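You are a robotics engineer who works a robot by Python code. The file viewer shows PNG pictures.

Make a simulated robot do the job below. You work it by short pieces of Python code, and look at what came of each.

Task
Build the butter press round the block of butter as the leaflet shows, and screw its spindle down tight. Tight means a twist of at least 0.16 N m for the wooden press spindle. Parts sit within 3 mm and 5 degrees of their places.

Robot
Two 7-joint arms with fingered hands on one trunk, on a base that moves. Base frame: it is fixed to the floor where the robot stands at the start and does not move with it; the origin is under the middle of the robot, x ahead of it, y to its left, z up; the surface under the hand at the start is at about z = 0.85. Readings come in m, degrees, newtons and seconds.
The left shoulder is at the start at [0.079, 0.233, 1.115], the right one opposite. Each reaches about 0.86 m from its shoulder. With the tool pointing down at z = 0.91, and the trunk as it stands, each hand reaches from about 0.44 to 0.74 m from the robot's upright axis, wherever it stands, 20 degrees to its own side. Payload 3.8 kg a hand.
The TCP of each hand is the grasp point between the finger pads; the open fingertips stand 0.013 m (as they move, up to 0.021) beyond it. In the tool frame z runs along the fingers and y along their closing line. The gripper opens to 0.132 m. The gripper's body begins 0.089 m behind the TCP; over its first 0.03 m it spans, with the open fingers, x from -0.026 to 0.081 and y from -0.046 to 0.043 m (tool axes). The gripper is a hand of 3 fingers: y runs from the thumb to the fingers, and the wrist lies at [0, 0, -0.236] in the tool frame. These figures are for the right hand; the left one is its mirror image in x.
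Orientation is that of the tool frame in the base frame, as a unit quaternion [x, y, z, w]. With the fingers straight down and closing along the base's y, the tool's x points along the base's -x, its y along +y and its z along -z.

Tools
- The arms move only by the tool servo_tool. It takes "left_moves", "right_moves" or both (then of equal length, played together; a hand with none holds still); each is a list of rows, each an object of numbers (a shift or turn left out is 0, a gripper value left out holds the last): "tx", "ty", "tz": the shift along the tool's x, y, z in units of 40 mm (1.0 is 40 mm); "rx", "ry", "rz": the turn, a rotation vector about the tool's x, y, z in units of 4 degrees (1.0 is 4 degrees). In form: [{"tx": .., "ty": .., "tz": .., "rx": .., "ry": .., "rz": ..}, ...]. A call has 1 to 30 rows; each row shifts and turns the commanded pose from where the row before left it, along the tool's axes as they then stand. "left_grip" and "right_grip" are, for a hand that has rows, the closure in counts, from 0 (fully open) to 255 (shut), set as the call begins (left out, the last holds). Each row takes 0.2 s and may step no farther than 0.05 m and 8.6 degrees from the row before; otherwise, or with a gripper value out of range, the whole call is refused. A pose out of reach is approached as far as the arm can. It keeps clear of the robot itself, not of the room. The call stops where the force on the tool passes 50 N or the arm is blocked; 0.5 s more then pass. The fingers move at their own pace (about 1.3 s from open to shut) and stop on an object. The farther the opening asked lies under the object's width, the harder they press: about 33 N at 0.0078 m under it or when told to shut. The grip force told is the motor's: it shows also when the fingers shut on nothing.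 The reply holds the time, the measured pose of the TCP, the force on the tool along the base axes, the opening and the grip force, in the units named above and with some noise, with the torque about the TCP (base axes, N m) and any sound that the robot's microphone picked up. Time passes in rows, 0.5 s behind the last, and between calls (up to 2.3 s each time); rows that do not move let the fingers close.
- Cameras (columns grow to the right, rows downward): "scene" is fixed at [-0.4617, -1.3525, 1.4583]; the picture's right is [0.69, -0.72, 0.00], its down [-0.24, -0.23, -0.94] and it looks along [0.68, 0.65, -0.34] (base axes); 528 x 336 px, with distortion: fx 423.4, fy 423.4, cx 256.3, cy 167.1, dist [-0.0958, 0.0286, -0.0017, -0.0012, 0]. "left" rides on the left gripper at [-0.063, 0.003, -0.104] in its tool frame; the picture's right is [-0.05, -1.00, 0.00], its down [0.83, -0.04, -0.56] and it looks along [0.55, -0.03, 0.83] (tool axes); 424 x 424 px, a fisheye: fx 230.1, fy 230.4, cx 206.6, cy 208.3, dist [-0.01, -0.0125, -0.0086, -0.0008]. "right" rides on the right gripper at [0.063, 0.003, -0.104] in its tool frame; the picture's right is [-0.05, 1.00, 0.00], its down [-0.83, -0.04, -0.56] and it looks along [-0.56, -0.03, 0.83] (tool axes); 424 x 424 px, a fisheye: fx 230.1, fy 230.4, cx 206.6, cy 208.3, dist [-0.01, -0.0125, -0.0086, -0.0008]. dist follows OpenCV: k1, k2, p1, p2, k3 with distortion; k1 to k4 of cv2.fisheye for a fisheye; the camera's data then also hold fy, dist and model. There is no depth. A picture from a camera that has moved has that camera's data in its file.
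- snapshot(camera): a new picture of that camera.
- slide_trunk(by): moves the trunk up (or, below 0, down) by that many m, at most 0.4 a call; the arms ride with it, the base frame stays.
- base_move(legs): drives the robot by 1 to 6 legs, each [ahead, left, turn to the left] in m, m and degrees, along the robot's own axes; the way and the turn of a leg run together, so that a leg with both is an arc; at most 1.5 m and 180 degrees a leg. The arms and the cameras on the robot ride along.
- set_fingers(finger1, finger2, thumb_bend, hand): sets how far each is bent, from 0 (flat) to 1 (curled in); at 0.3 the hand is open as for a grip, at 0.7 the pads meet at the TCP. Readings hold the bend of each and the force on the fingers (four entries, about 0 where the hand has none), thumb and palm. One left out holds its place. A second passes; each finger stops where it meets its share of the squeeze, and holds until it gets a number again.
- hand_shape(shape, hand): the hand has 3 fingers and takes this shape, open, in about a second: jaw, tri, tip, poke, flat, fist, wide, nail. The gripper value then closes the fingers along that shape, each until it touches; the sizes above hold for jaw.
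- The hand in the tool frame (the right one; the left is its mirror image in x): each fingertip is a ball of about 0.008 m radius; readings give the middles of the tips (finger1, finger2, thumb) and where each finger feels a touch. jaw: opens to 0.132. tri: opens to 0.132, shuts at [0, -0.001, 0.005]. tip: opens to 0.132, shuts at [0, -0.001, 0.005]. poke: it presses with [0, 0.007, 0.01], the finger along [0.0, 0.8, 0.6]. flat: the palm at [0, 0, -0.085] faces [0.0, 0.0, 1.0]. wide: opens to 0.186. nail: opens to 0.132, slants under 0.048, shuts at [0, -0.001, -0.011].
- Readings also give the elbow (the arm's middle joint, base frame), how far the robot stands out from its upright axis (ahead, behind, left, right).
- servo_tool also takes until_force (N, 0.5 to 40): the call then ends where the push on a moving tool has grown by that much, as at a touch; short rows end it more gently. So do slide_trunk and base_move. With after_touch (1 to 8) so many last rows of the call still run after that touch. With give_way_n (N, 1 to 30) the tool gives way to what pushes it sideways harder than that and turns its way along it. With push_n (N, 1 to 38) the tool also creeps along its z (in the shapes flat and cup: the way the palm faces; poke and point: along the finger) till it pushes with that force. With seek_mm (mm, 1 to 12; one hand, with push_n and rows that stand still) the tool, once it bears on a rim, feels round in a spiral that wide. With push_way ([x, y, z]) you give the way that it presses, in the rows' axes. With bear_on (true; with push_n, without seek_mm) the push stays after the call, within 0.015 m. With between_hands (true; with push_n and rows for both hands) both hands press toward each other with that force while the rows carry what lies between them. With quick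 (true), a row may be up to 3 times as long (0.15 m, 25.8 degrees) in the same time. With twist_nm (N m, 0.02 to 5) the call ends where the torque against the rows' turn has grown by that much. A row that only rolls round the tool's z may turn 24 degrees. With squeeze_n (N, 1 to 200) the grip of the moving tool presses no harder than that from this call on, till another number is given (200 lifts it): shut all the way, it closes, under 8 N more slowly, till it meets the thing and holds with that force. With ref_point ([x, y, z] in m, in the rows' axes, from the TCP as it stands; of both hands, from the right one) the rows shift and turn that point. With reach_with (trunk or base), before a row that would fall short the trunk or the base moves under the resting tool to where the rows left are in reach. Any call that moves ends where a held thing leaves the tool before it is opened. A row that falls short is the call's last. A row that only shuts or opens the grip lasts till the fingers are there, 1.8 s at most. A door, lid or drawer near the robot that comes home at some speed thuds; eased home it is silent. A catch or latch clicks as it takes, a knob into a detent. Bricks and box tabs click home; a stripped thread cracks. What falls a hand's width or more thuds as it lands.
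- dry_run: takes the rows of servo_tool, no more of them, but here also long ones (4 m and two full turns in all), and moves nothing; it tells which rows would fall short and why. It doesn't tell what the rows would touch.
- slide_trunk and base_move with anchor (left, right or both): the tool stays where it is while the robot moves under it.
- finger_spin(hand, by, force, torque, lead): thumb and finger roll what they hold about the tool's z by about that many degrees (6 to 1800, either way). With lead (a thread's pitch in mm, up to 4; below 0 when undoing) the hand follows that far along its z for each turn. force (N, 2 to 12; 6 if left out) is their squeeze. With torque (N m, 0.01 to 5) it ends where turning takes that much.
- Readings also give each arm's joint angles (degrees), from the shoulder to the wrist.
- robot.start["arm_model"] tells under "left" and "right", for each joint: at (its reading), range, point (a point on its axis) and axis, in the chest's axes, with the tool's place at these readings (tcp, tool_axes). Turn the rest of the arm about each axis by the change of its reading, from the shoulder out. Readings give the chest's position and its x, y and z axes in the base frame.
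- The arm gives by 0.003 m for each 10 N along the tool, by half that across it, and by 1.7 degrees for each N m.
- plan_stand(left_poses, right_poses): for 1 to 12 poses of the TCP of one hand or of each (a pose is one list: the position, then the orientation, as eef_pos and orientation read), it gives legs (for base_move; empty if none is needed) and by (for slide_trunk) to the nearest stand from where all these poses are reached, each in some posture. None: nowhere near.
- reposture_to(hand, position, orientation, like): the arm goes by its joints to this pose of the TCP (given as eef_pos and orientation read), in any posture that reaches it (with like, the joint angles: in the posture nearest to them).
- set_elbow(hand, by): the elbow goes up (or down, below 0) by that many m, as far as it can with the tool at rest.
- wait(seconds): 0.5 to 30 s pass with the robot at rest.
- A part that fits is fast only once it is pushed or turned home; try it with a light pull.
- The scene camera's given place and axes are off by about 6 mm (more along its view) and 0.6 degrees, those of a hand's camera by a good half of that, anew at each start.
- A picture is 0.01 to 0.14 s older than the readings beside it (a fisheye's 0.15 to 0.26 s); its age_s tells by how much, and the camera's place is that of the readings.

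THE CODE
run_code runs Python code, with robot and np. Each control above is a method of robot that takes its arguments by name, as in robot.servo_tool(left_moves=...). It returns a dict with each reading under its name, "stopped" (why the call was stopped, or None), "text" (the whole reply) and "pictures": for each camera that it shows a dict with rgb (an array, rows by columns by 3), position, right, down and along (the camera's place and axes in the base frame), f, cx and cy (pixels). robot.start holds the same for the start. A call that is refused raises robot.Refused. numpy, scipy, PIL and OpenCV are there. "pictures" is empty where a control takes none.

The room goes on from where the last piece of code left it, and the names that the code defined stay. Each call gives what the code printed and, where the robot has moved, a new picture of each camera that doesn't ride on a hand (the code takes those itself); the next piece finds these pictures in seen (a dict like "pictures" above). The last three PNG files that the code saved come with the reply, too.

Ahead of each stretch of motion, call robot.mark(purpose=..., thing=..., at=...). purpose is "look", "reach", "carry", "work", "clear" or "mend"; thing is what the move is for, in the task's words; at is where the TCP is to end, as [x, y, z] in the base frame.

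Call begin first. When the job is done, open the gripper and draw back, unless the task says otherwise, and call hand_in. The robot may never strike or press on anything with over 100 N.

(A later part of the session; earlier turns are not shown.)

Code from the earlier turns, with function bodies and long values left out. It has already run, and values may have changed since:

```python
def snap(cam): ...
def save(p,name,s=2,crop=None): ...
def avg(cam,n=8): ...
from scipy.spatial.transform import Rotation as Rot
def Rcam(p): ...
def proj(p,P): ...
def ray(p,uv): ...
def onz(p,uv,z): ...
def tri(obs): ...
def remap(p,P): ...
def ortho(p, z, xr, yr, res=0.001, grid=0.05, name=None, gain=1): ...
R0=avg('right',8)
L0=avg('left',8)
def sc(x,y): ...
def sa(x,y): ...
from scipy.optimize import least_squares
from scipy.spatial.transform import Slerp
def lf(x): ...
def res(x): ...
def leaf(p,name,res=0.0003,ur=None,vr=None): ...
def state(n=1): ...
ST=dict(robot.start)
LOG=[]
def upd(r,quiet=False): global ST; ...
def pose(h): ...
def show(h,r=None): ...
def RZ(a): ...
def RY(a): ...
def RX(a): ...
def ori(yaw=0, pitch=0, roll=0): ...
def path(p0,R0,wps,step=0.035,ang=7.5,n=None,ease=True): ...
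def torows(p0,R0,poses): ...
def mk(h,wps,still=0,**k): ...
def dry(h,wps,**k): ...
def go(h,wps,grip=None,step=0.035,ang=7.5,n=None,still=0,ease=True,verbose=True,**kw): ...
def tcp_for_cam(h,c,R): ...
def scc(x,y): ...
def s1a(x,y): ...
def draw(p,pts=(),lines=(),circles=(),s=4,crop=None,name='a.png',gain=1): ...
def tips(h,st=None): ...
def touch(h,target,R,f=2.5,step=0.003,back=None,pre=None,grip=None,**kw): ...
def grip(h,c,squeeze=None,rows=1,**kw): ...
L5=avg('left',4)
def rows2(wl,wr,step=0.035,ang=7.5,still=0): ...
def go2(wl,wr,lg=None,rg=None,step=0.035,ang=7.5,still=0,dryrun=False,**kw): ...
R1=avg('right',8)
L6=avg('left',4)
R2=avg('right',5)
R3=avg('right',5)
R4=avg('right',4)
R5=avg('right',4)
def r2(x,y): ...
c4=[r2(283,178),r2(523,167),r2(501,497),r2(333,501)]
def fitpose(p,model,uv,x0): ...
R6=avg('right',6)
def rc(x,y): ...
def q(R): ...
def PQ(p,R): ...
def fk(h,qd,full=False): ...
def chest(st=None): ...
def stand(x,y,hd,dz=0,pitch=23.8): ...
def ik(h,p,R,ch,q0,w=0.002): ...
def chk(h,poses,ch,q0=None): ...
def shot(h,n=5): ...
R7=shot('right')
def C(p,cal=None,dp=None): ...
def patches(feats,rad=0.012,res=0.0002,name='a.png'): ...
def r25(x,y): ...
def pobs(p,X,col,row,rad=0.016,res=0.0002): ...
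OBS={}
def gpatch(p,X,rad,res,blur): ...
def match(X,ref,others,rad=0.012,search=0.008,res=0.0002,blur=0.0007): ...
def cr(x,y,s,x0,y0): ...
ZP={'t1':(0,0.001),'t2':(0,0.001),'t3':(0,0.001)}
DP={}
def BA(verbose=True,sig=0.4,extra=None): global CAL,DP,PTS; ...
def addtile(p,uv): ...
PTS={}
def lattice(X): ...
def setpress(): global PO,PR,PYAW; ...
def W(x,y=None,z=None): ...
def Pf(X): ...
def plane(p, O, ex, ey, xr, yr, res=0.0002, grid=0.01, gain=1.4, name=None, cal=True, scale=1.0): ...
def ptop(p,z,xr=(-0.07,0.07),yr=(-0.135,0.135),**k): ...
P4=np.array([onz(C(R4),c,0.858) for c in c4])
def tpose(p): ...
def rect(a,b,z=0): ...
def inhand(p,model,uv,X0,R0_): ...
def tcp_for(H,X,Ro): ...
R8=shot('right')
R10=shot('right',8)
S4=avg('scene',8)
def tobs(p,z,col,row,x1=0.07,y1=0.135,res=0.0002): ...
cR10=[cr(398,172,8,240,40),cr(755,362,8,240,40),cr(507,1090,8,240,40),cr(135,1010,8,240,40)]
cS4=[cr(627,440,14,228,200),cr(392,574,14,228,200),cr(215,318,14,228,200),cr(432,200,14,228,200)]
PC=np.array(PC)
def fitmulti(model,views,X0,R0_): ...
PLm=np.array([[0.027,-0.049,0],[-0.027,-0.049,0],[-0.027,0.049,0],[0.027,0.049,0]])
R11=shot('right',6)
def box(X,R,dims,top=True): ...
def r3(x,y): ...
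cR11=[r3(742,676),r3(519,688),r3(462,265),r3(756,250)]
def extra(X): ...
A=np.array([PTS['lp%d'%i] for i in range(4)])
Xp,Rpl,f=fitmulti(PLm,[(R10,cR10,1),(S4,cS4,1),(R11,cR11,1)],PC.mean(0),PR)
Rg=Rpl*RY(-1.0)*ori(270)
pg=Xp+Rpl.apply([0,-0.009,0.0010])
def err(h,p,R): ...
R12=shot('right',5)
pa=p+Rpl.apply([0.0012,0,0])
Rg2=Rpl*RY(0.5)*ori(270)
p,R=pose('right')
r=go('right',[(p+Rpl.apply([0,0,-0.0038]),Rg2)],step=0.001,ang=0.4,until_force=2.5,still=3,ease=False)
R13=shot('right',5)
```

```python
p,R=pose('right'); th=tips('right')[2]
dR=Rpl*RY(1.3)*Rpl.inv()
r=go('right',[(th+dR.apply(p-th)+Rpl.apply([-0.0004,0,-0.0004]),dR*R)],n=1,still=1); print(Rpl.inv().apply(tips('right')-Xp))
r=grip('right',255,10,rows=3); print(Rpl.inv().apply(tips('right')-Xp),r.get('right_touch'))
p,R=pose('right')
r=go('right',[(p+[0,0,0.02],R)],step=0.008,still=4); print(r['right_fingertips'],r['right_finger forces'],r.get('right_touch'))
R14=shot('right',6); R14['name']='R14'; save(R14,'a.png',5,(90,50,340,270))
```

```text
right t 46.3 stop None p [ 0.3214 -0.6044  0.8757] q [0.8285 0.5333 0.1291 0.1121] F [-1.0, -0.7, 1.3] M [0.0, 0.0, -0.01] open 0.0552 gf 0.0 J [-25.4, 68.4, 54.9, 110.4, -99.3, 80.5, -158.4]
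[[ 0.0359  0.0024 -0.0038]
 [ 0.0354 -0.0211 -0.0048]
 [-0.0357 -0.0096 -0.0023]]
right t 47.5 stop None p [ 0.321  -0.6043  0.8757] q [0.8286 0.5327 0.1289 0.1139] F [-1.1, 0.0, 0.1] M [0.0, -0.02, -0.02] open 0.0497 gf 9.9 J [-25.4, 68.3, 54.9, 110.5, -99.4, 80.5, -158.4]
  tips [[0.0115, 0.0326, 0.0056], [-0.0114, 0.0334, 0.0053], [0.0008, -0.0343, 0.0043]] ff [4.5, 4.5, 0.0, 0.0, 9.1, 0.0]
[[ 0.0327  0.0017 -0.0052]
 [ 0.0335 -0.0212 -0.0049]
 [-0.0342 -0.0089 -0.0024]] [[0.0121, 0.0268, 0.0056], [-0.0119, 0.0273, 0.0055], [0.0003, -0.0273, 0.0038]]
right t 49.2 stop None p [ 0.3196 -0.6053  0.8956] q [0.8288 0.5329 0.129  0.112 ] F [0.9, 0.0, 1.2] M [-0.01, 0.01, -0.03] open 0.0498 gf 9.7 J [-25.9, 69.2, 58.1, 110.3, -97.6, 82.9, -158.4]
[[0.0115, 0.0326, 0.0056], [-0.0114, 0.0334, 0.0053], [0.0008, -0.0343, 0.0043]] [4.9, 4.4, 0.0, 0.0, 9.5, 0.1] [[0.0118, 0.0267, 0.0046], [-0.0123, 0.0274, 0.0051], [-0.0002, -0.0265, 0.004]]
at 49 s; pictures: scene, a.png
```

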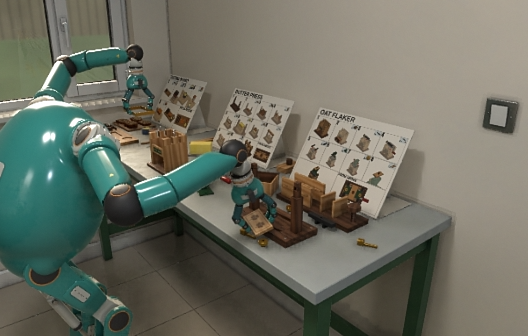

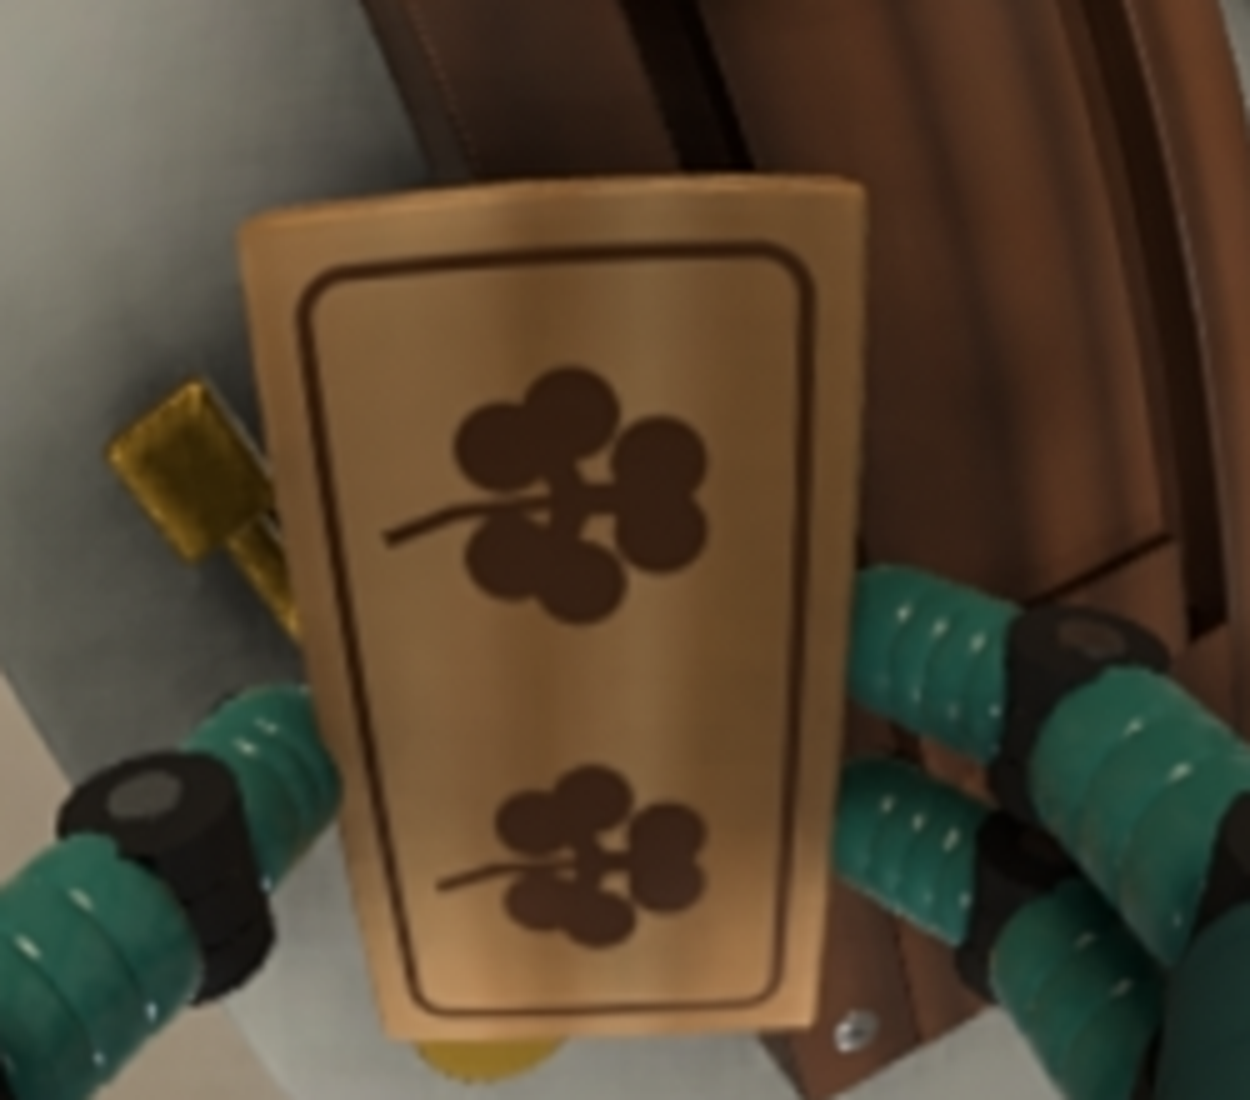

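```python
cR14=[cr(813,1027,5,90,50),cr(387,1041,5,90,50),cr(238,222,5,90,50),cr(866,180,5,90,50)]
Hp=inhand(R14,PLm,cR14,pose('right')[0],Rpl); print(Hp[0],np.degrees((Hp[1]*ori(270)).as_rotvec()))
p1,Rq=tcp_for(Hp,W(0,0,0.90),PR); print(Pf(p1))
dry('right',[(p1+PR.apply([-0.035,0,0.012]),Slerp([0,1],Rot.concatenate([pose('right')[1],Rq]))(0.7)),(p1,Rq),(p1-[0,0,0.02],Rq)],n=20)
```

```text
fit res [ 0.27 -0.05  0.1   0.01 -0.19 -0.48 -0.17  0.51] press frame [-0.0746 -0.0176  0.8937] [  5.97 -19.42 -17.48]
[0.0096 0.0011 0.0033] [-0.5678  0.2543 -0.1018]
[-0.0011 -0.0096  0.9034]
20 every row is in reach
right fingertips at the last pose, as now bent (base frame): [[0.436, -0.591, 0.879], [0.432, -0.614, 0.879], [0.368, -0.593, 0.88]]
at 49 s; pictures: scene
```

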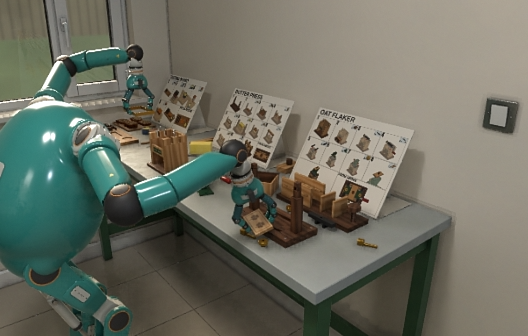

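```python
robot.mark(purpose='carry',thing='print plate',at=[float(v) for v in p1-[0,0,0.018]])
p1,Rq=tcp_for(Hp,W(0,0,0.893),PR)
r=go('right',[(p1+PR.apply([-0.035,0,0.016]),Slerp([0,1],Rot.concatenate([pose('right')[1],Rq]))(0.7)),(p1,Rq)],step=0.012,ang=4,still=4); err('right',p1,Rq); print(r['right_fingertips'],r.get('right_touch'))
R15=shot('right',6); R15['name']='R15'
def baselines(z=0.870):
    L=[]
    for s in(1,-1): L.append(W(np.array([[s*0.028,0.0705,z],[s*0.039,0.0705,z],[s*0.039,-0.0705,z],[s*0.028,-0.0705,z],[s*0.028,0.0705,z]])))
    for s in(1,-1): L.append(W(np.array([[0.028,s*0.05,z],[-0.028,s*0.05,z]])))
    return L
def held(H,p):
    tp,tR=tpose(p); return tp+tR.apply(H[0]),tR*H[1]
draw(C(R15),lines=baselines()+[(box(*held(Hp,R15),(0.054,0.098,0.008))[0],(255,0,255))],s=4,crop=(70,0,350,330),name='a.png',gain=1.5)
```

```text
right t 52.1 stop None p [ 0.4019 -0.5964  0.8934] q [ 0.7581  0.6521 -0.002  -0.003 ] F [0.2, -0.5, -0.2] M [0.0, -0.01, 0.01] open 0.0498 gf 10.0 J [10.0, 96.4, 12.4, 84.6, -84.6, 90.1, -172.5]
  err mm (press axes) [ 2.1  3.3 -3. ] deg [ 0.3  -0.16 -0.55]
[[0.0115, 0.0326, 0.0056], [-0.0114, 0.0334, 0.0053], [0.0008, -0.0343, 0.0043]] [[0.0118, 0.027, 0.0049], [-0.0116, 0.0268, 0.0049], [-0.0003, -0.0273, 0.0037]]
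at 52 s; pictures: scene, a.png
```

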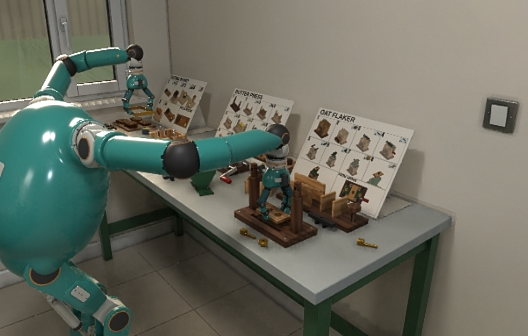

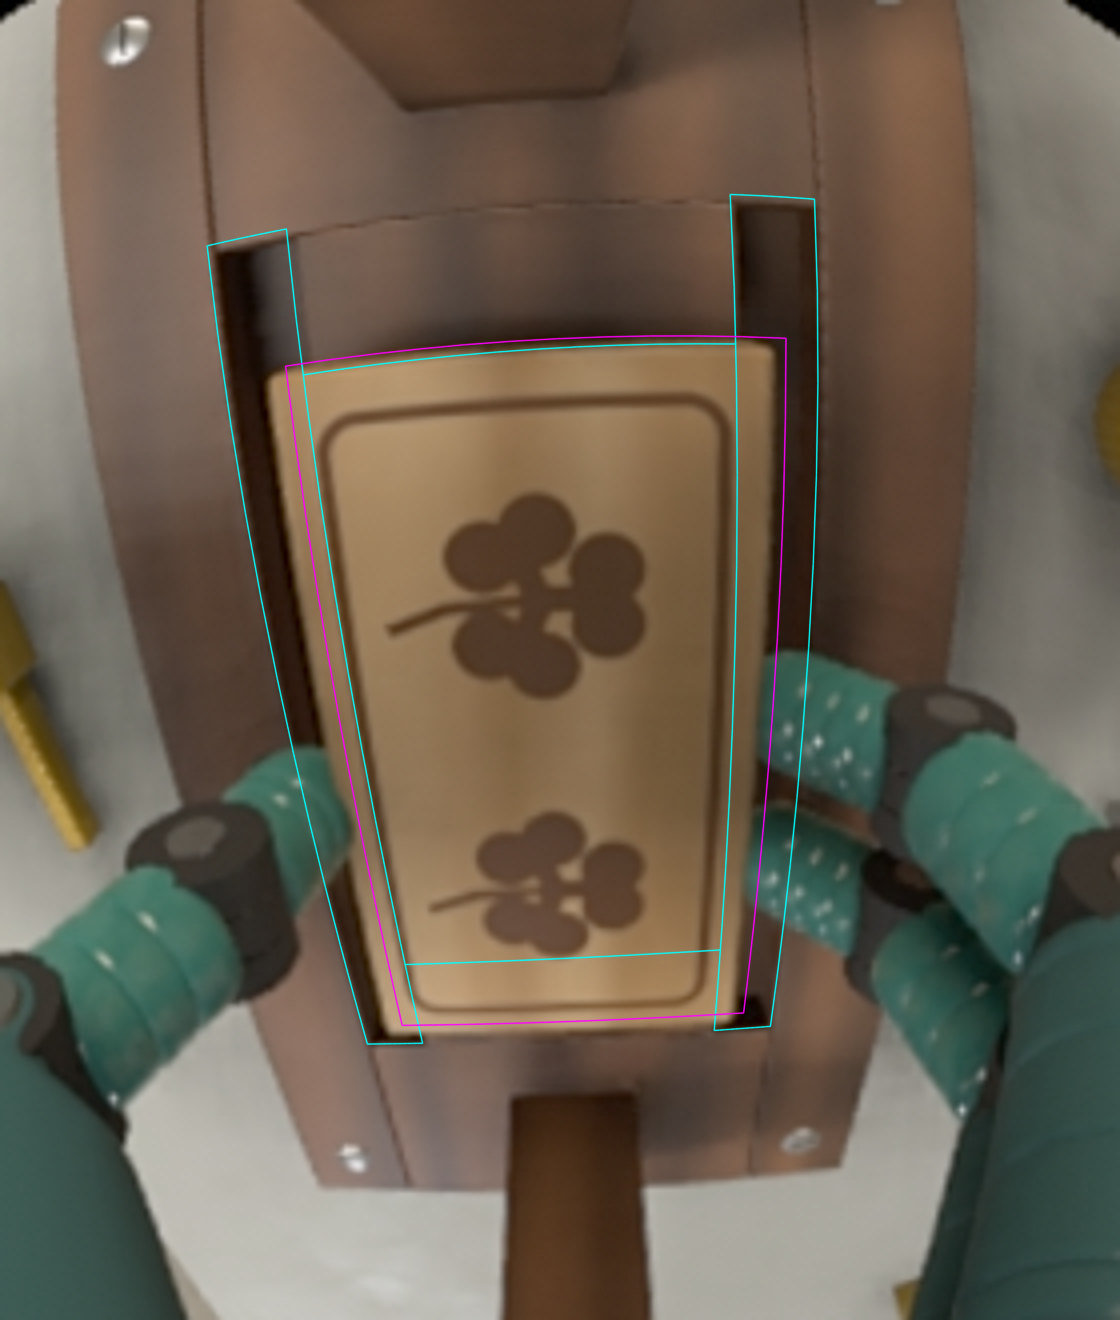

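```python
for p in (R1,R2,R3,R4,R5,R6,R7,R8,R10,R11,R12,R13,R14,R15):
    tp,tR=tpose(p); print(p.get('name'),np.round(tR.inv().apply(p['position']-tp)*1e3,2),np.round(np.degrees((tR.inv()*Rot.from_matrix(Rcam(p))).as_rotvec()),2), p['age_s'])
for l in LOG[-8:]: print(l['time_s'],l['right_eef_pos'],l['right_orientation'],l['right_joint angles'],l['chest position'])
```

```text
R1 [  64.02    2.32 -103.55] [-25.87 -27.14  89.93] 0.22
R2 [  62.55    3.14 -103.72] [-25.81 -27.38  89.94] 0.21
R3 [  61.85    3.79 -104.53] [-25.99 -27.46  89.91] 0.223
R4 [  61.72    3.5  -104.68] [-26.07 -27.29  89.96] 0.199
R5 [  62.72    4.09 -104.7 ] [-25.84 -27.38  89.97] 0.221
R6 [  64.54    3.21 -103.5 ] [-25.95 -27.26  89.9 ] 0.198
R7 [  63.09    3.76 -102.88] [-25.72 -27.32  90.17] 0.221
R8 [  62.32    3.91 -104.27] [-25.88 -27.24  90.  ] 0.208
R10 [  62.15    3.87 -104.55] [-25.88 -27.25  89.99] 0.22
R11 [  62.73    3.68 -103.37] [-25.93 -27.41  89.97] 0.213
R12 [  63.25    3.57 -104.02] [-25.96 -27.35  89.88] 0.22
R13 [  62.21    1.91 -103.77] [-25.83 -27.29  89.89] 0.199
R14 [  64.04    4.15 -103.23] [-25.98 -27.21  90.04] 0.199
R15 [  63.31    2.64 -103.97] [-25.96 -27.38  90.16] 0.203
41.1 [0.3089, -0.6, 0.9048] [0.825, 0.532, 0.139, 0.132] [-27.5, 66.1, 61.4, 114.3, -98.8, 83.0, -158.2] [0.0311, -0.0, 1.1068]
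43.3 [0.3189, -0.6026, 0.8788] [0.826, 0.532, 0.137, 0.127] [-25.9, 66.8, 56.0, 112.2, -100.6, 79.7, -158.4] [0.031, 0.0001, 1.1068]
44.3 [0.3199, -0.6032, 0.8795] [0.826, 0.532, 0.138, 0.128] [-25.9, 66.8, 56.1, 112.3, -100.5, 79.8, -158.4] [0.0311, -0.0001, 1.1068]
45.9 [0.3222, -0.6032, 0.8781] [0.827, 0.532, 0.135, 0.12] [-25.5, 67.5, 55.3, 111.2, -99.9, 79.9, -158.5] [0.031, -0.0, 1.1068]
46.3 [0.3214, -0.6044, 0.8757] [0.828, 0.533, 0.129, 0.112] [-25.4, 68.4, 54.9, 110.4, -99.3, 80.5, -158.4] [0.0311, -0.0, 1.1069]
47.5 [0.321, -0.6043, 0.8757] [0.829, 0.533, 0.129, 0.114] [-25.4, 68.3, 54.9, 110.5, -99.4, 80.5, -158.4] [0.031, -0.0, 1.1068]
49.2 [0.3196, -0.6053, 0.8956] [0.829, 0.533, 0.129, 0.112] [-25.9, 69.2, 58.1, 110.3, -97.6, 82.9, -158.4] [0.0311, -0.0001, 1.1068]
52.1 [0.4019, -0.5964, 0.8934] [0.758, 0.652, -0.002, -0.003] [10.0, 96.4, 12.4, 84.6, -84.6, 90.1, -172.5] [0.03, -0.0005, 1.1097]
at 52 s; pictures: none, as the robot has not moved
```

```python
_C0=C
def C(p,cal=None,dp=None):
    if dp is None and cal is None: dp=p.get('dp')
    return _C0(p,cal,dp)
def mount(h,ims):
    t=np.mean([tpose0(p)[1].inv().apply(p['position']-tpose0(p)[0]) for p in ims],0)
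    R=Rot.concatenate([tpose0(p)[1].inv()*Rot.from_matrix(Rcam(p)) for p in ims]).mean(); return t,R
def tpose0(p): return np.array(p['st'][p['h']+'_eef_pos']),Rot.from_quat(p['st'][p['h']+'_orientation'])
MNT={'right':mount('right',[R1,R2,R3,R4,R5,R6,R7,R10,R11,R12,R13,R14,R15])}
MNT['right']=(np.array([0.063,0.0032,-0.104]),MNT['right'][1]); print(MNT['right'][1].as_matrix().T)
M=np.diag([-1,1,1.]); A=MNT['right'][1].as_matrix(); MNT['left']=(np.array([-0.063,0.0032,-0.104]),None)
Al=np.array([M@A[:,0]*-1,M@A[:,1],M@A[:,2]]).T; print(Al.T, (tpose0(L6)[1].inv()*Rot.from_matrix(Rcam(L6))).as_matrix().T)
```

```text
[[-0.0514  0.9987  0.0005]
 [-0.8304 -0.0424 -0.5556]
 [-0.5548 -0.0289  0.8315]]
[[-0.0514 -0.9987 -0.0005]
 [ 0.8304 -0.0424 -0.5556]
 [ 0.5548 -0.0289  0.8315]] [[-0.0546 -0.9985 -0.0004]
 [ 0.8312 -0.0452 -0.5541]
 [ 0.5533 -0.0306  0.8324]]
at 52 s; pictures: none, as the robot has not moved
```

```python
MNT['left']=(np.array([-0.063,0.0032,-0.104]),Rot.from_matrix(Al))
ZC={'left':np.zeros(6),'right':np.zeros(6),'scene':np.zeros(6)}
def tpose(p):
    c=_C0(p,ZC,p.get('dp')); t,Rm=MNT[p['h']]; R=Rot.from_matrix(Rcam(c))*Rm.inv(); return c['position']-R.apply(t),R
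def localize(p,pairs,sp=0.0007,sr=0.12,sig=0.35):
    X=np.array([a for a,b in pairs]); uv=np.array([b for a,b in pairs]); s=np.r_[[sp]*3,[np.radians(sr)]*3]
    f=lambda d:np.r_[(proj(_C0(p,None,d),X)-uv).ravel()/sig,d/s]
    o=least_squares(f,np.zeros(6),x_scale=0.001,loss='soft_l1',f_scale=2); p['dp']=o.x
    print('localize',np.round(o.x[:3]*1e3,2),np.round(np.degrees(o.x[3:]),2),'res',np.round(o.fun[:-6]*sig,1))
def c15(x,y): return cr(x,y,4,70,0)
OBS['FL'].append((R15,c15(127,41))); OBS['FR'].append((R15,c15(353,1158))); OBS['BR'].append((R15,c15(800,1141)))
OBS['s_nlo']=[(R15,c15(214,252)),(R11,r3(639,60))]
OBS['s_nli']=[(R15,c15(296,236)),(R11,r3(686,55))]
OBS['s_fli']=[(R15,c15(736,204)),(R11,r3(876,41))]
OBS['s_flo']=[(R15,c15(816,207)),(R11,r3(903,40))]
OBS['cFR']=[(R15,c15(319,1187)),(R11,r3(769,777)),(R7,rc(571,83)),(R10,rc(704,29))]
OBS['cBR']=[(R15,c15(841,1166)),(R7,rc(321,108)),(R10,rc(362,48))]
_BAsp=0.0006
for p in (R0,R4,R6,R7,R10,R11,R15,L0,L5): p['loose']=2
BA(extra=extra); setpress()
for k in ['FL','BL','FR','BR','s_nlo','s_nli','s_fli','s_flo','cFR','cBR']: print(k,Pf(PTS[k]))
for p in (R0,R4,R6,R7,R10,R11,R15): p['dp']=DP[p['name']]
print(R15['dp']*1e3)
Hp=inhand(R15,PLm,cR14,pose('right')[0],PR); print(Hp[0])
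draw(C(R15),lines=baselines()+[(box(*held(Hp,R15),(0.054,0.098,0.008))[0],(255,0,255))],s=4,crop=(70,0,350,330),name='a.png',gain=1.5)
```

```text
left [-0.99  1.92 -2.54] [-0.1  -0.19 -0.02] sd [1.9  1.36 1.39] [0.16 0.19 0.2 ]
right [-0.48 -3.37  4.01] [ 0.02  0.27 -0.17] sd [0.42 0.53 0.62] [0.1  0.11 0.12]
scene [-0.46 -2.53  1.75] [-0.63 -0.01 -0.17] sd [4.48 4.87 4.67] [0.22 0.2  0.31]
{}
cost 45.723123575847225
[ 0.402  -0.5906  0.    ] -7.9265060940383165
FL [-0.0501  0.1076  0.8706]
BL [0.0501 0.1077 0.8706]
FR [-0.0501 -0.1077  0.8707]
BR [ 0.0501 -0.1076  0.8706]
s_nlo [-0.0389  0.07    0.8711]
s_nli [-0.0277  0.0698  0.8706]
s_fli [0.0278 0.0699 0.8714]
s_flo [0.0383 0.0702 0.8715]
cFR [-0.0616 -0.1209  0.8699]
cBR [ 0.062  -0.1212  0.8695]
[-0.0795  0.2068  0.0675  1.1515  0.3236 -1.4459]
fit res [ 0.27 -0.05  0.1   0.01 -0.19 -0.48 -0.17  0.51] press frame [-0.0001  0.0032  0.8917] [ 0.39 -0.04 -0.47]
[ 0.0088 -0.0003  0.0017]
at 52 s; pictures: a.png
```

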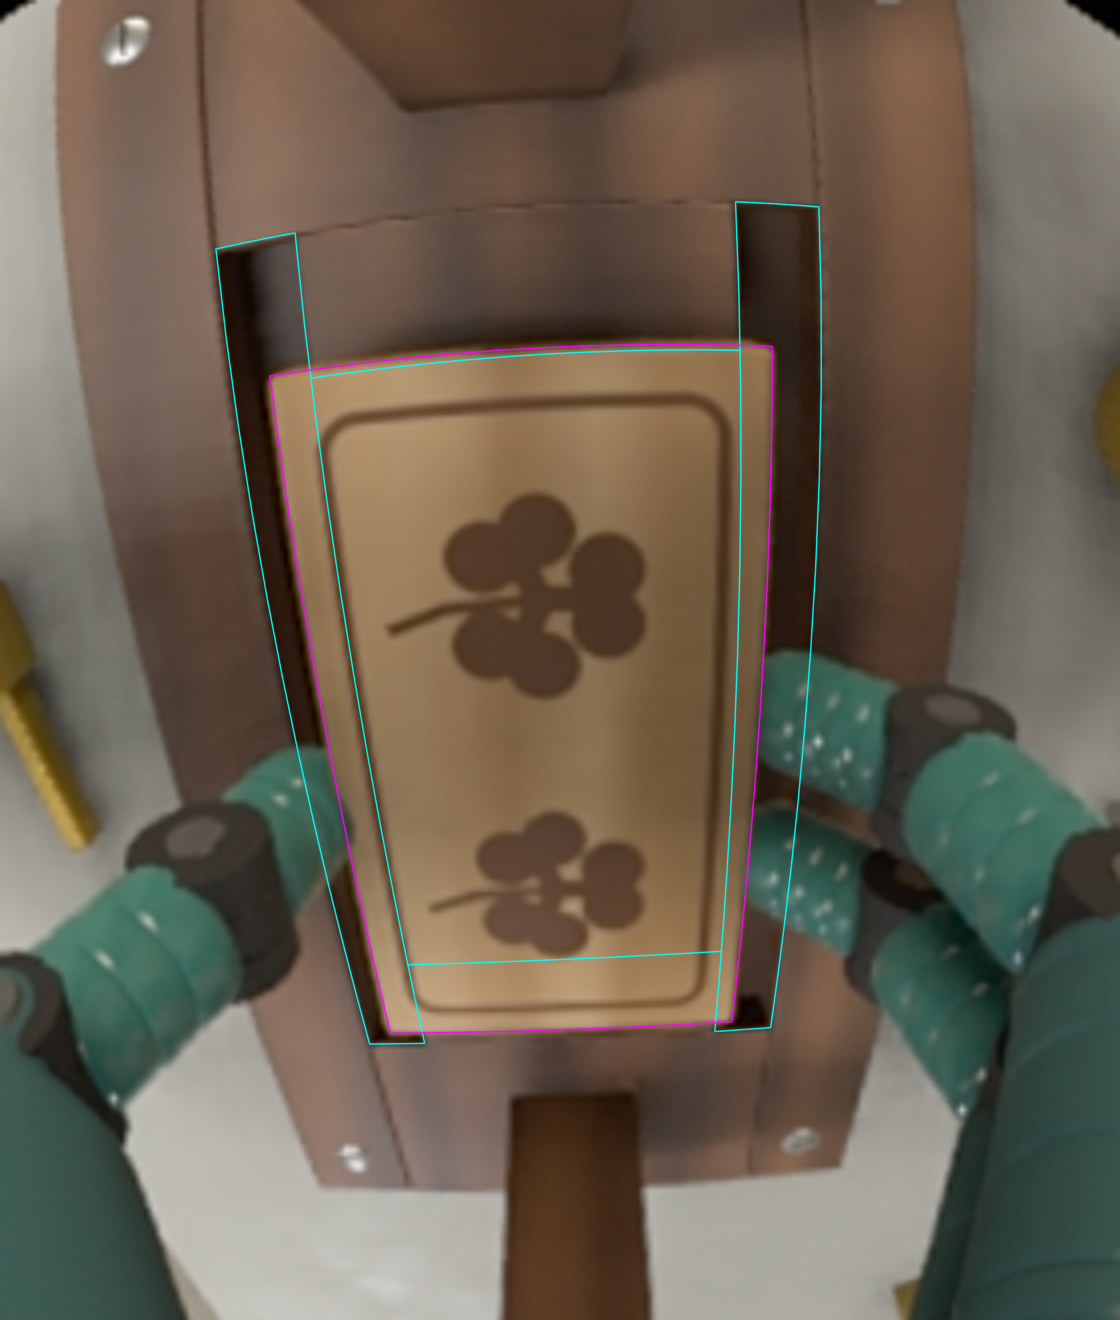

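```python
def sync(p):
    t,R=tpose(p); ST[p['h']+'_eef_pos']=t; ST[p['h']+'_orientation']=R.as_quat()
sync(R15)
p1,Rq=tcp_for(Hp,W(0,0,0.8835),PR)
r=go('right',[(p1+[0,0,0.004],Rq),(p1,Rq)],step=0.003,still=3); err('right',p1,Rq); print(r['right_finger forces'],r.get('right_touch'),r.get('right_mean force'))
R16=shot('right',6); R16['name']='R16'
draw(C(R16),lines=baselines()+[(box(*held(Hp,R16),(0.054,0.098,0.008))[0],(255,0,255))],s=4,crop=(70,0,350,330),name='a.png',gain=1.5)
X,R=held(Hp,R16); print(Pf(X),(PR.inv()*R).as_euler('xyz',degrees=True))
```

```text
right t 52.4 stop None p [ 0.4019 -0.5964  0.8935] q [ 0.7581  0.6521 -0.002  -0.003 ] F [0.3, -0.2, 0.2] M [0.0, -0.02, -0.02] open 0.0498 gf 10.0 J [10.0, 96.4, 12.4, 84.6, -84.6, 90.1, -172.5]
  err mm (press axes) [0.5 3.  8.2] deg [ 0.38 -0.03 -0.37]
[4.9, 4.5, 0.1, 0.0, 9.4, 0.0] [[0.0117, 0.027, 0.0052], [-0.0123, 0.0264, 0.0052], [0.0001, -0.0262, 0.0045]] None
[-0.0001  0.0032  0.8918] [ 0.3149 -0.0717 -0.5507]
at 52 s; pictures: scene, a.png
```

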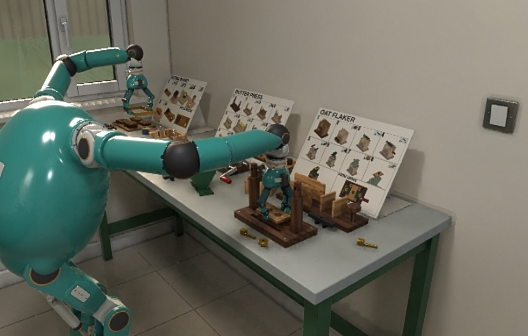

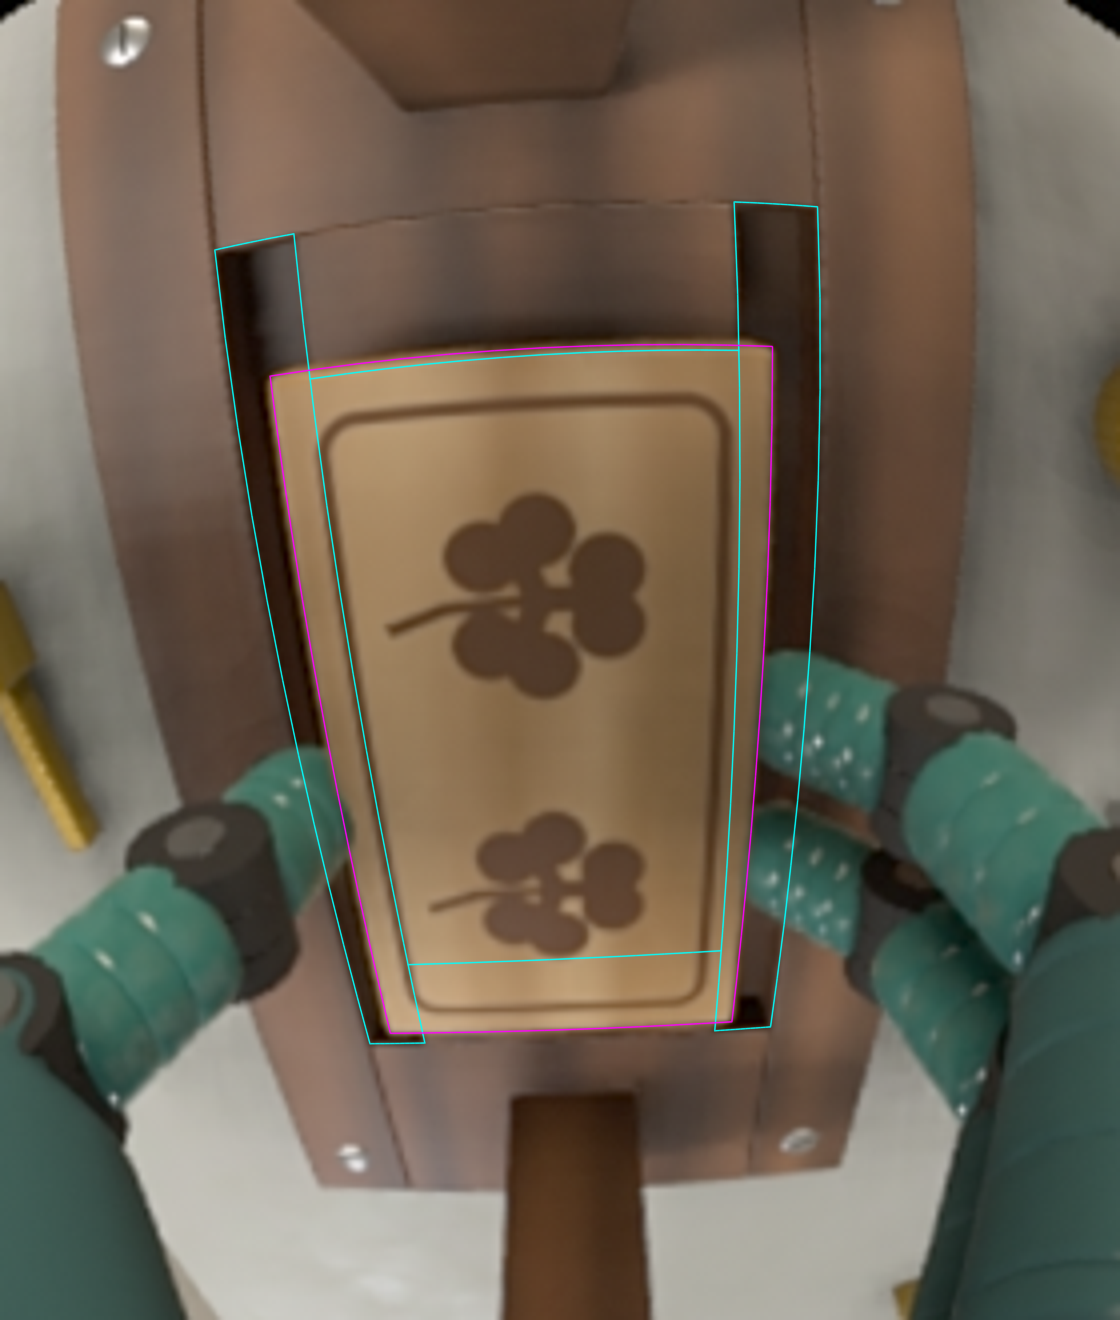

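```python
print(r['text']); print(LOG[-2]['text'][-700:])
```

```text
time_s: 52.4
left_eef_pos: [0.4729, 0.2496, 1.0699]
left_orientation: [-0.659, 0.753, 0.003, -0.001]
left_ft_force: [-1.2, -0.2, -1.9]
left_moment: [-0.04, 0.0, 0.01]
left_opening: 0.0753
left_grasp_force: 17.6
left_shape: jaw
left_bend: [0.48, 0.48, 0.46]
left_finger forces: [8.5, 9.0, 0.0, 0.0, 17.6, 0.1]
left_fingertips: [[-0.0116, 0.0448, 0.0049], [0.0116, 0.0447, 0.0044], [0.0003, -0.0502, 0.0038]]
left_touch: [[-0.0115, 0.0394, 0.0045], [0.0127, 0.04, 0.0051], [-0.0001, -0.0441, 0.0035]]
left_joint angles: [134.1, 80.1, -88.1, 101.6, -64.4, 97.2, 42.8]
left_elbow: [0.2669, 0.4561, 1.2594]
right_eef_pos: [0.4019, -0.5964, 0.8935]
right_orientation: [0.758, 0.652, -0.002, -0.003]
right_ft_force: [0.3, -0.2, 0.2]
right_moment: [0.0, -0.02, -0.02]
right_opening: 0.0498
right_grasp_force: 10.0
right_shape: jaw
right_bend: [0.55, 0.55, 0.55]
right_finger forces: [4.9, 4.5, 0.1, 0.0, 9.4, 0.0]
right_fingertips: [[0.0115, 0.0326, 0.0056], [-0.0114, 0.0334, 0.0053], [0.0008, -0.0343, 0.0043]]
right_touch: [[0.0117, 0.027, 0.0052], [-0.0123, 0.0264, 0.0052], [0.0001, -0.0262, 0.0045]]
right_joint angles: [10.0, 96.4, 12.4, 84.6, -84.6, 90.1, -172.5]
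right_elbow: [0.1054, -0.5611, 1.1304]
right hand out of reach, approached as far as the arm can: row 1 (row 1: joint 7 at its end (1 is at the shoulder); short by 0.003 m and 1.0 degrees)
right joints allow a turn about the tool's z of: [340.0, 0.0]
trunk travel left (down, up): [-0.407, 0.075]
robot x, y, heading: [-0.0013, 0.0022, 0.1]
stands out: [0.55, 0.28, 0.532, 0.646]
chest position: [0.0299, -0.0005, 1.1097]
chest axes: [[0.9218, 0.0, -0.3878], [0.0, 1.0, 0.0], [0.3878, 0.0, 0.9218]]
_shape: jaw
right_bend: [0.55, 0.55, 0.55]
right_finger forces: [4.9, 4.5, 0.0, 0.1, 9.3, 0.0]
right_fingertips: [[0.0115, 0.0326, 0.0056], [-0.0114, 0.0334, 0.0053], [0.0008, -0.0343, 0.0043]]
right_touch: [[0.0118, 0.027, 0.0049], [-0.0116, 0.0268, 0.0049], [-0.0003, -0.0273, 0.0037]]
right_joint angles: [10.0, 96.4, 12.4, 84.6, -84.6, 90.1, -172.5]
right_elbow: [0.1054, -0.5611, 1.1304]
right joints allow a turn about the tool's z of: [340.0, 0.0]
trunk travel left (down, up): [-0.407, 0.075]
robot x, y, heading: [-0.0013, 0.0022, 0.1]
stands out: [0.55, 0.28, 0.532, 0.646]
chest position: [0.03, -0.0005, 1.1097]
chest axes: [[0.9218, 0.0, -0.3878], [0.0, 1.0, 0.0], [0.3878, 0.0, 0.9218]]
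at 52 s; pictures: none, as the robot has not moved
```

```python
r=upd(robot.base_move(legs=[[0.0,-0.10,0]],anchor='right')); show('right',r); print(r['robot x, y, heading'],r['right_elbow']); print(r['text'][-500:])
r=upd(robot.wait(seconds=0.5))
R16=shot('right',6); R16['name']='R16'
draw(C(R16),lines=baselines()+[(box(*held(Hp,R16),(0.054,0.098,0.008))[0],(255,0,255))],s=4,crop=(70,0,350,330),name='a.png',gain=1.5)
X,R=held(Hp,R16); print(Pf(X),(PR.inv()*R).as_euler('xyz',degrees=True))
```

```text
right t 55.1 stop None p [ 0.4022 -0.5922  0.8932] q [ 0.7581  0.6521 -0.002  -0.002 ] F [-0.2, -1.0, -0.8] M [0.02, -0.02, -0.02] open 0.0498 gf 10.1 J [11.5, 98.6, 10.9, 103.0, -82.8, 87.7, -153.5]
[0.0014, -0.0932, -0.0] [0.1121, -0.6536, 1.1427]
334, 0.0053], [0.0008, -0.0343, 0.0043]]
right_touch: [[0.0123, 0.0268, 0.0054], [-0.0128, 0.0273, 0.0049], [0.0006, -0.0268, 0.0051]]
right_joint angles: [11.5, 98.6, 10.9, 103.0, -82.8, 87.7, -153.5]
right_elbow: [0.1121, -0.6536, 1.1427]
trunk travel left (down, up): [-0.407, 0.074]
robot x, y, heading: [0.0014, -0.0932, -0.0]
stands out: [0.55, 0.28, 0.532, 0.623]
chest position: [0.0314, -0.0962, 1.1085]
chest axes: [[0.9218, -0.0001, -0.3878], [0.0, 1.0, -0.0004], [0.3878, 0.0003, 0.9218]]
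[-0.0006  0.0065  0.8929] [ 0.3356 -0.0611 -0.4445]
at 56 s; pictures: scene, a.png
```

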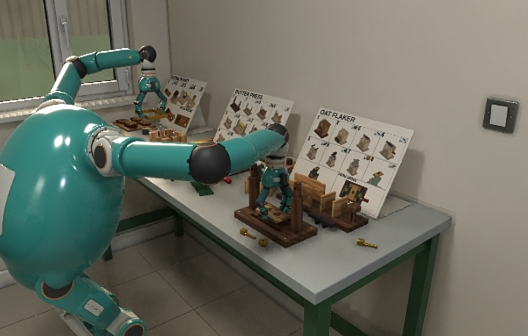

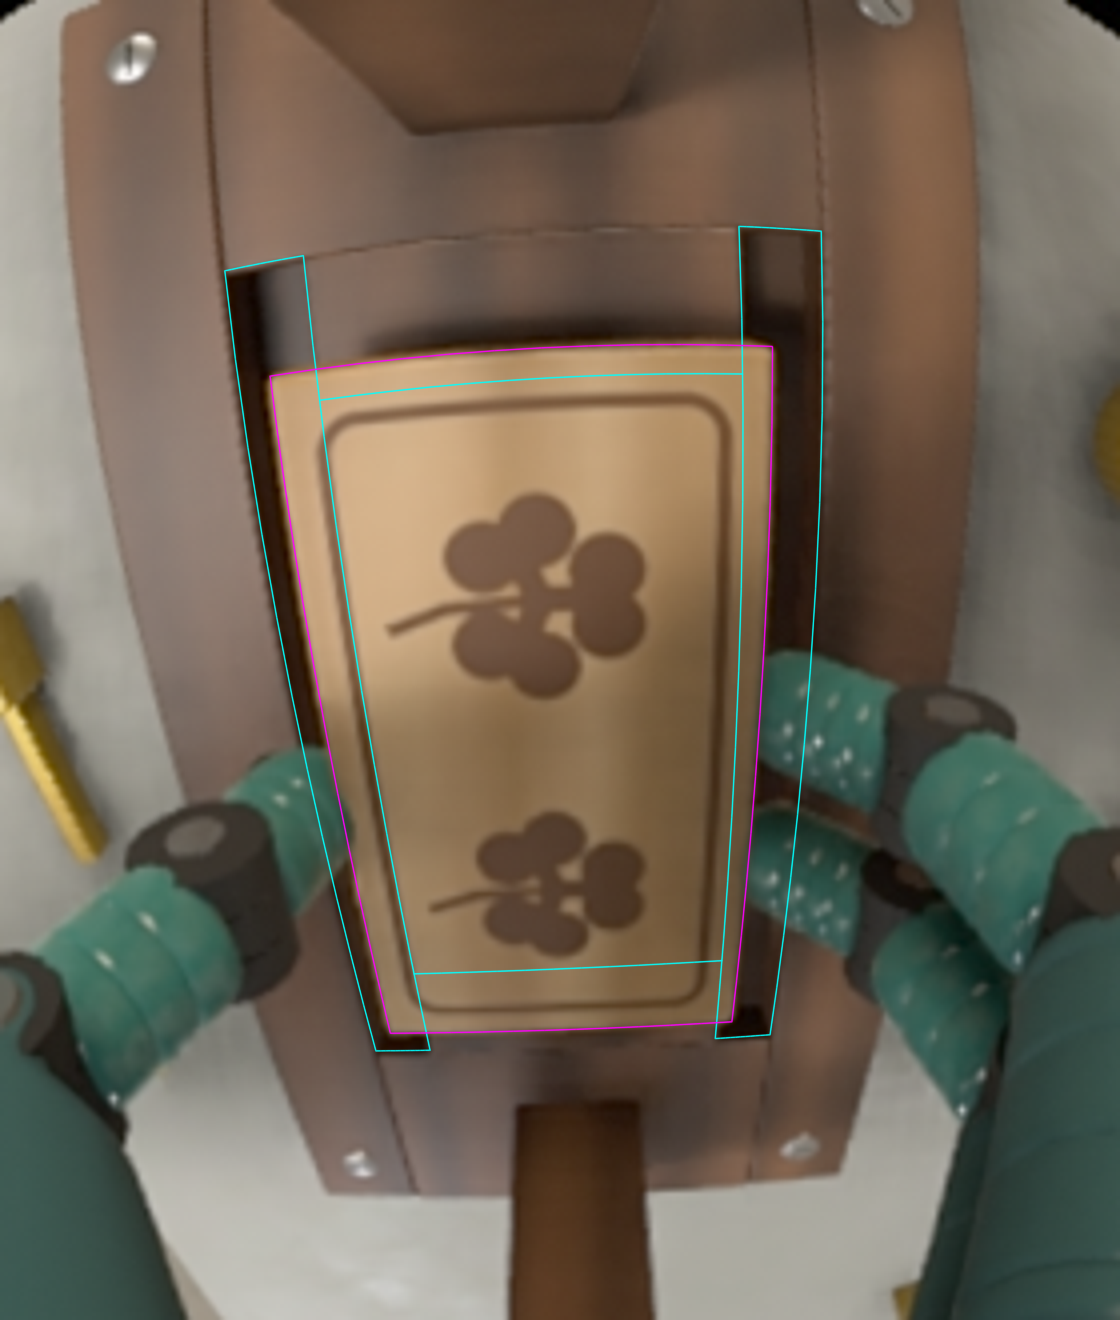

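```python
localize(R16,[(PTS['FL'],c15(131,58)),(PTS['FR'],c15(359,1164)),(PTS['BR'],c15(800,1146)),(PTS['s_nlo'],c15(226,274)),(PTS['s_flo'],c15(822,233)),(PTS['s_fli'],c15(743,229)),(PTS['cFR'],c15(325,1193)),(PTS['cBR'],c15(840,1172))])
X,R=held(Hp,R16); print(Pf(X),(PR.inv()*R).as_euler('xyz',degrees=True))
def extra_lines(r):
    return [l for l in r['text'].split('\n') if ('short' in l or 'sound' in l or 'touch in' in l or 'stopped' in l or 'heard' in l or ':' not in l)]
_show=show
def show(h,r=None):
    _show(h,r)
    if r is not None and extra_lines(r): print('  !!',extra_lines(r))
sync(R16)
p1,Rq=tcp_for(Hp,W(0,0,0.8835),PR)
r=go('right',[(p1+[0,0,0.004],Rq),(p1,Rq)],step=0.003,still=4); err('right',p1,Rq); print(r['right_finger forces'],r.get('right_touch'),r.get('right_mean force'))
R17=shot('right',6); R17['name']='R17'
draw(C(R17),lines=baselines()+[(box(*held(Hp,R17),(0.054,0.098,0.008))[0],(255,0,255))],s=4,crop=(70,0,350,330),name='a.png',gain=1.5)
X,R=held(Hp,R17); print(Pf(X),(PR.inv()*R).as_euler('xyz',degrees=True))
```

```text
localize [-0.31 -0.34  0.39] [ 0.01  0.03 -0.02] res [ 0.4 -0.1  0.1  0.   0.2  0.2 -0.6 -0.1 -0.1 -0.1 -0.1  0.3  0.1 -0.2
  0.  -0.1]
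[-0.0009  0.0066  0.8924] [ 0.35   -0.0747 -0.4109]
right t 57.7 stop None p [ 0.4022 -0.5981  0.8873] q [ 0.7558  0.6548 -0.003  -0.003 ] F [-0.2, -0.1, -1.4] M [-0.01, -0.01, 0.03] open 0.0498 gf 10.6 J [12.2, 98.2, 8.9, 102.1, -83.4, 86.7, -155.1]
  err mm (press axes) [1.  1.4 2. ] deg [0.3  0.05 0.04]
[4.9, 4.5, 0.1, 0.0, 9.3, 0.1] [[0.013, 0.0277, 0.0052], [-0.0121, 0.0268, 0.005], [0.0003, -0.0273, 0.0044]] [-0.01, 0.06, -0.31]
[0.002  0.0015 0.8844] [ 0.301  -0.0587  0.003 ]
at 58 s; pictures: scene, a.png
```

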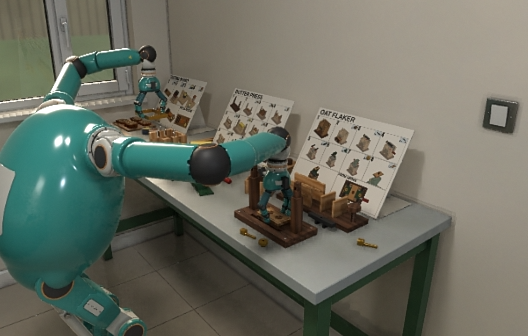

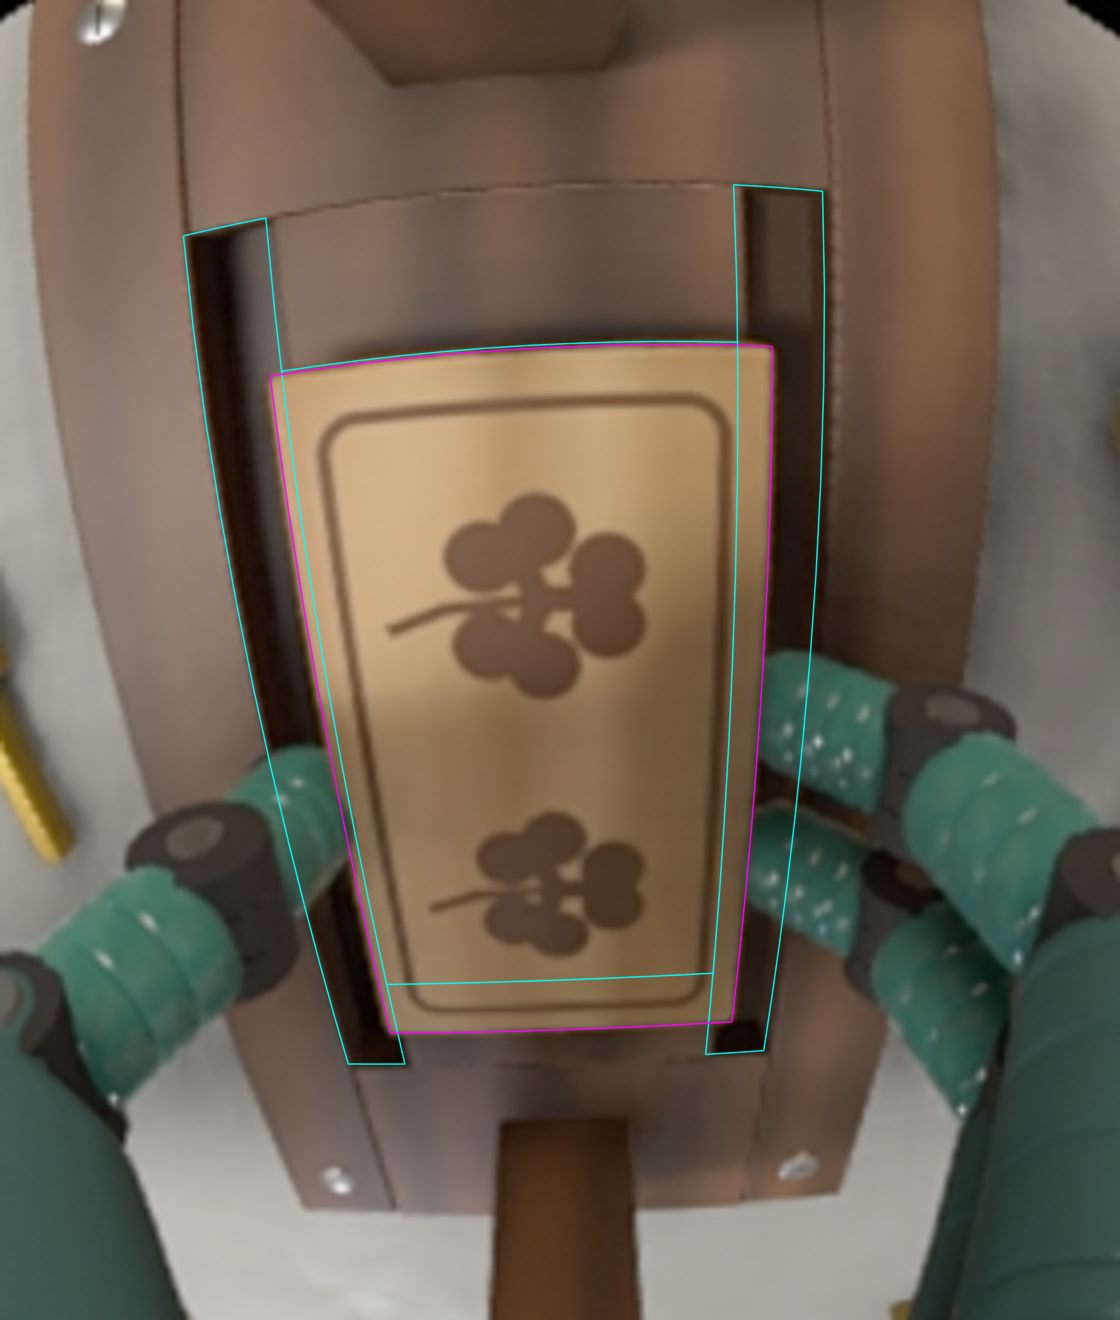

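```python
localize(R17,[(PTS['FL'],c15(101,19)),(PTS['FR'],c15(338,1181)),(PTS['BR'],c15(799,1166)),(PTS['s_nlo'],c15(188,238)),(PTS['s_flo'],c15(831,192)),(PTS['s_fli'],c15(744,187)),(PTS['cFR'],c15(303,1209)),(PTS['cBR'],c15(839,1192))])
X,R=held(Hp,R17); print(Pf(X),(PR.inv()*R).as_euler('xyz',degrees=True))
sync(R17)
p1,Rq=tcp_for(Hp,W(0,0,0.881),PR)
r=go('right',[(p1,Rq),(p1-[0,0,0.005],Rq)],step=0.0015,until_force=2.5,still=2,ease=False); print(r['right_finger forces'],r.get('right_touch'),r.get('right_mean force'))
r=upd(robot.wait(seconds=0.5)); print(r['right_mean force'])
R18=shot('right',6); R18['name']='R18'
draw(C(R18),lines=baselines()+[(box(*held(Hp,R18),(0.054,0.098,0.008))[0],(255,0,255))],s=4,crop=(70,0,350,330),name='a.png',gain=1.5)
X,R=held(Hp,R18); print(Pf(X),(PR.inv()*R).as_euler('xyz',degrees=True))
```

```text
localize [-1.04 -0.28  0.63] [ 0.06 -0.02 -0.03] res [-0.   0.1 -0.1 -0.1  0.1  0.1 -0.2 -0.3 -0.2  0.1  0.2  0.3  0.  -0.2
  0.2 -0.1]
[0.0009 0.0015 0.8837] [ 0.3645 -0.0268  0.0171]
right t 59.3 stop stopped in row 5 (right hand): the force on the tool changed by as much as was asked; the commanded pose now lies on the row's line, as far along as the tool got p [ 0.401  -0.6005  0.8825] q [ 0.7558  0.6548 -0.006   0.002 ] F [0.9, -0.3, 0.0] M [0.02, -0.03, 0.0] open 0.0492 gf 9.4 J [11.8, 98.2, 8.7, 102.4, -84.3, 86.3, -154.8]
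  !! ["stopped in row 5 (right hand): the force on the tool changed by as much as was asked; the commanded pose now lies on the row's line, as far along as the tool got"]
[6.5, 5.2, 0.1, 0.1, 11.2, 0.0] [[0.0123, 0.0293, 0.0063], [-0.0114, 0.0264, 0.0047], [0.0003, -0.0282, 0.0054]] None
[0.19, -0.17, 0.69]
[0.0007 0.     0.8804] [-0.3265 -0.0742 -0.0066]
at 60 s; pictures: scene, a.png
```

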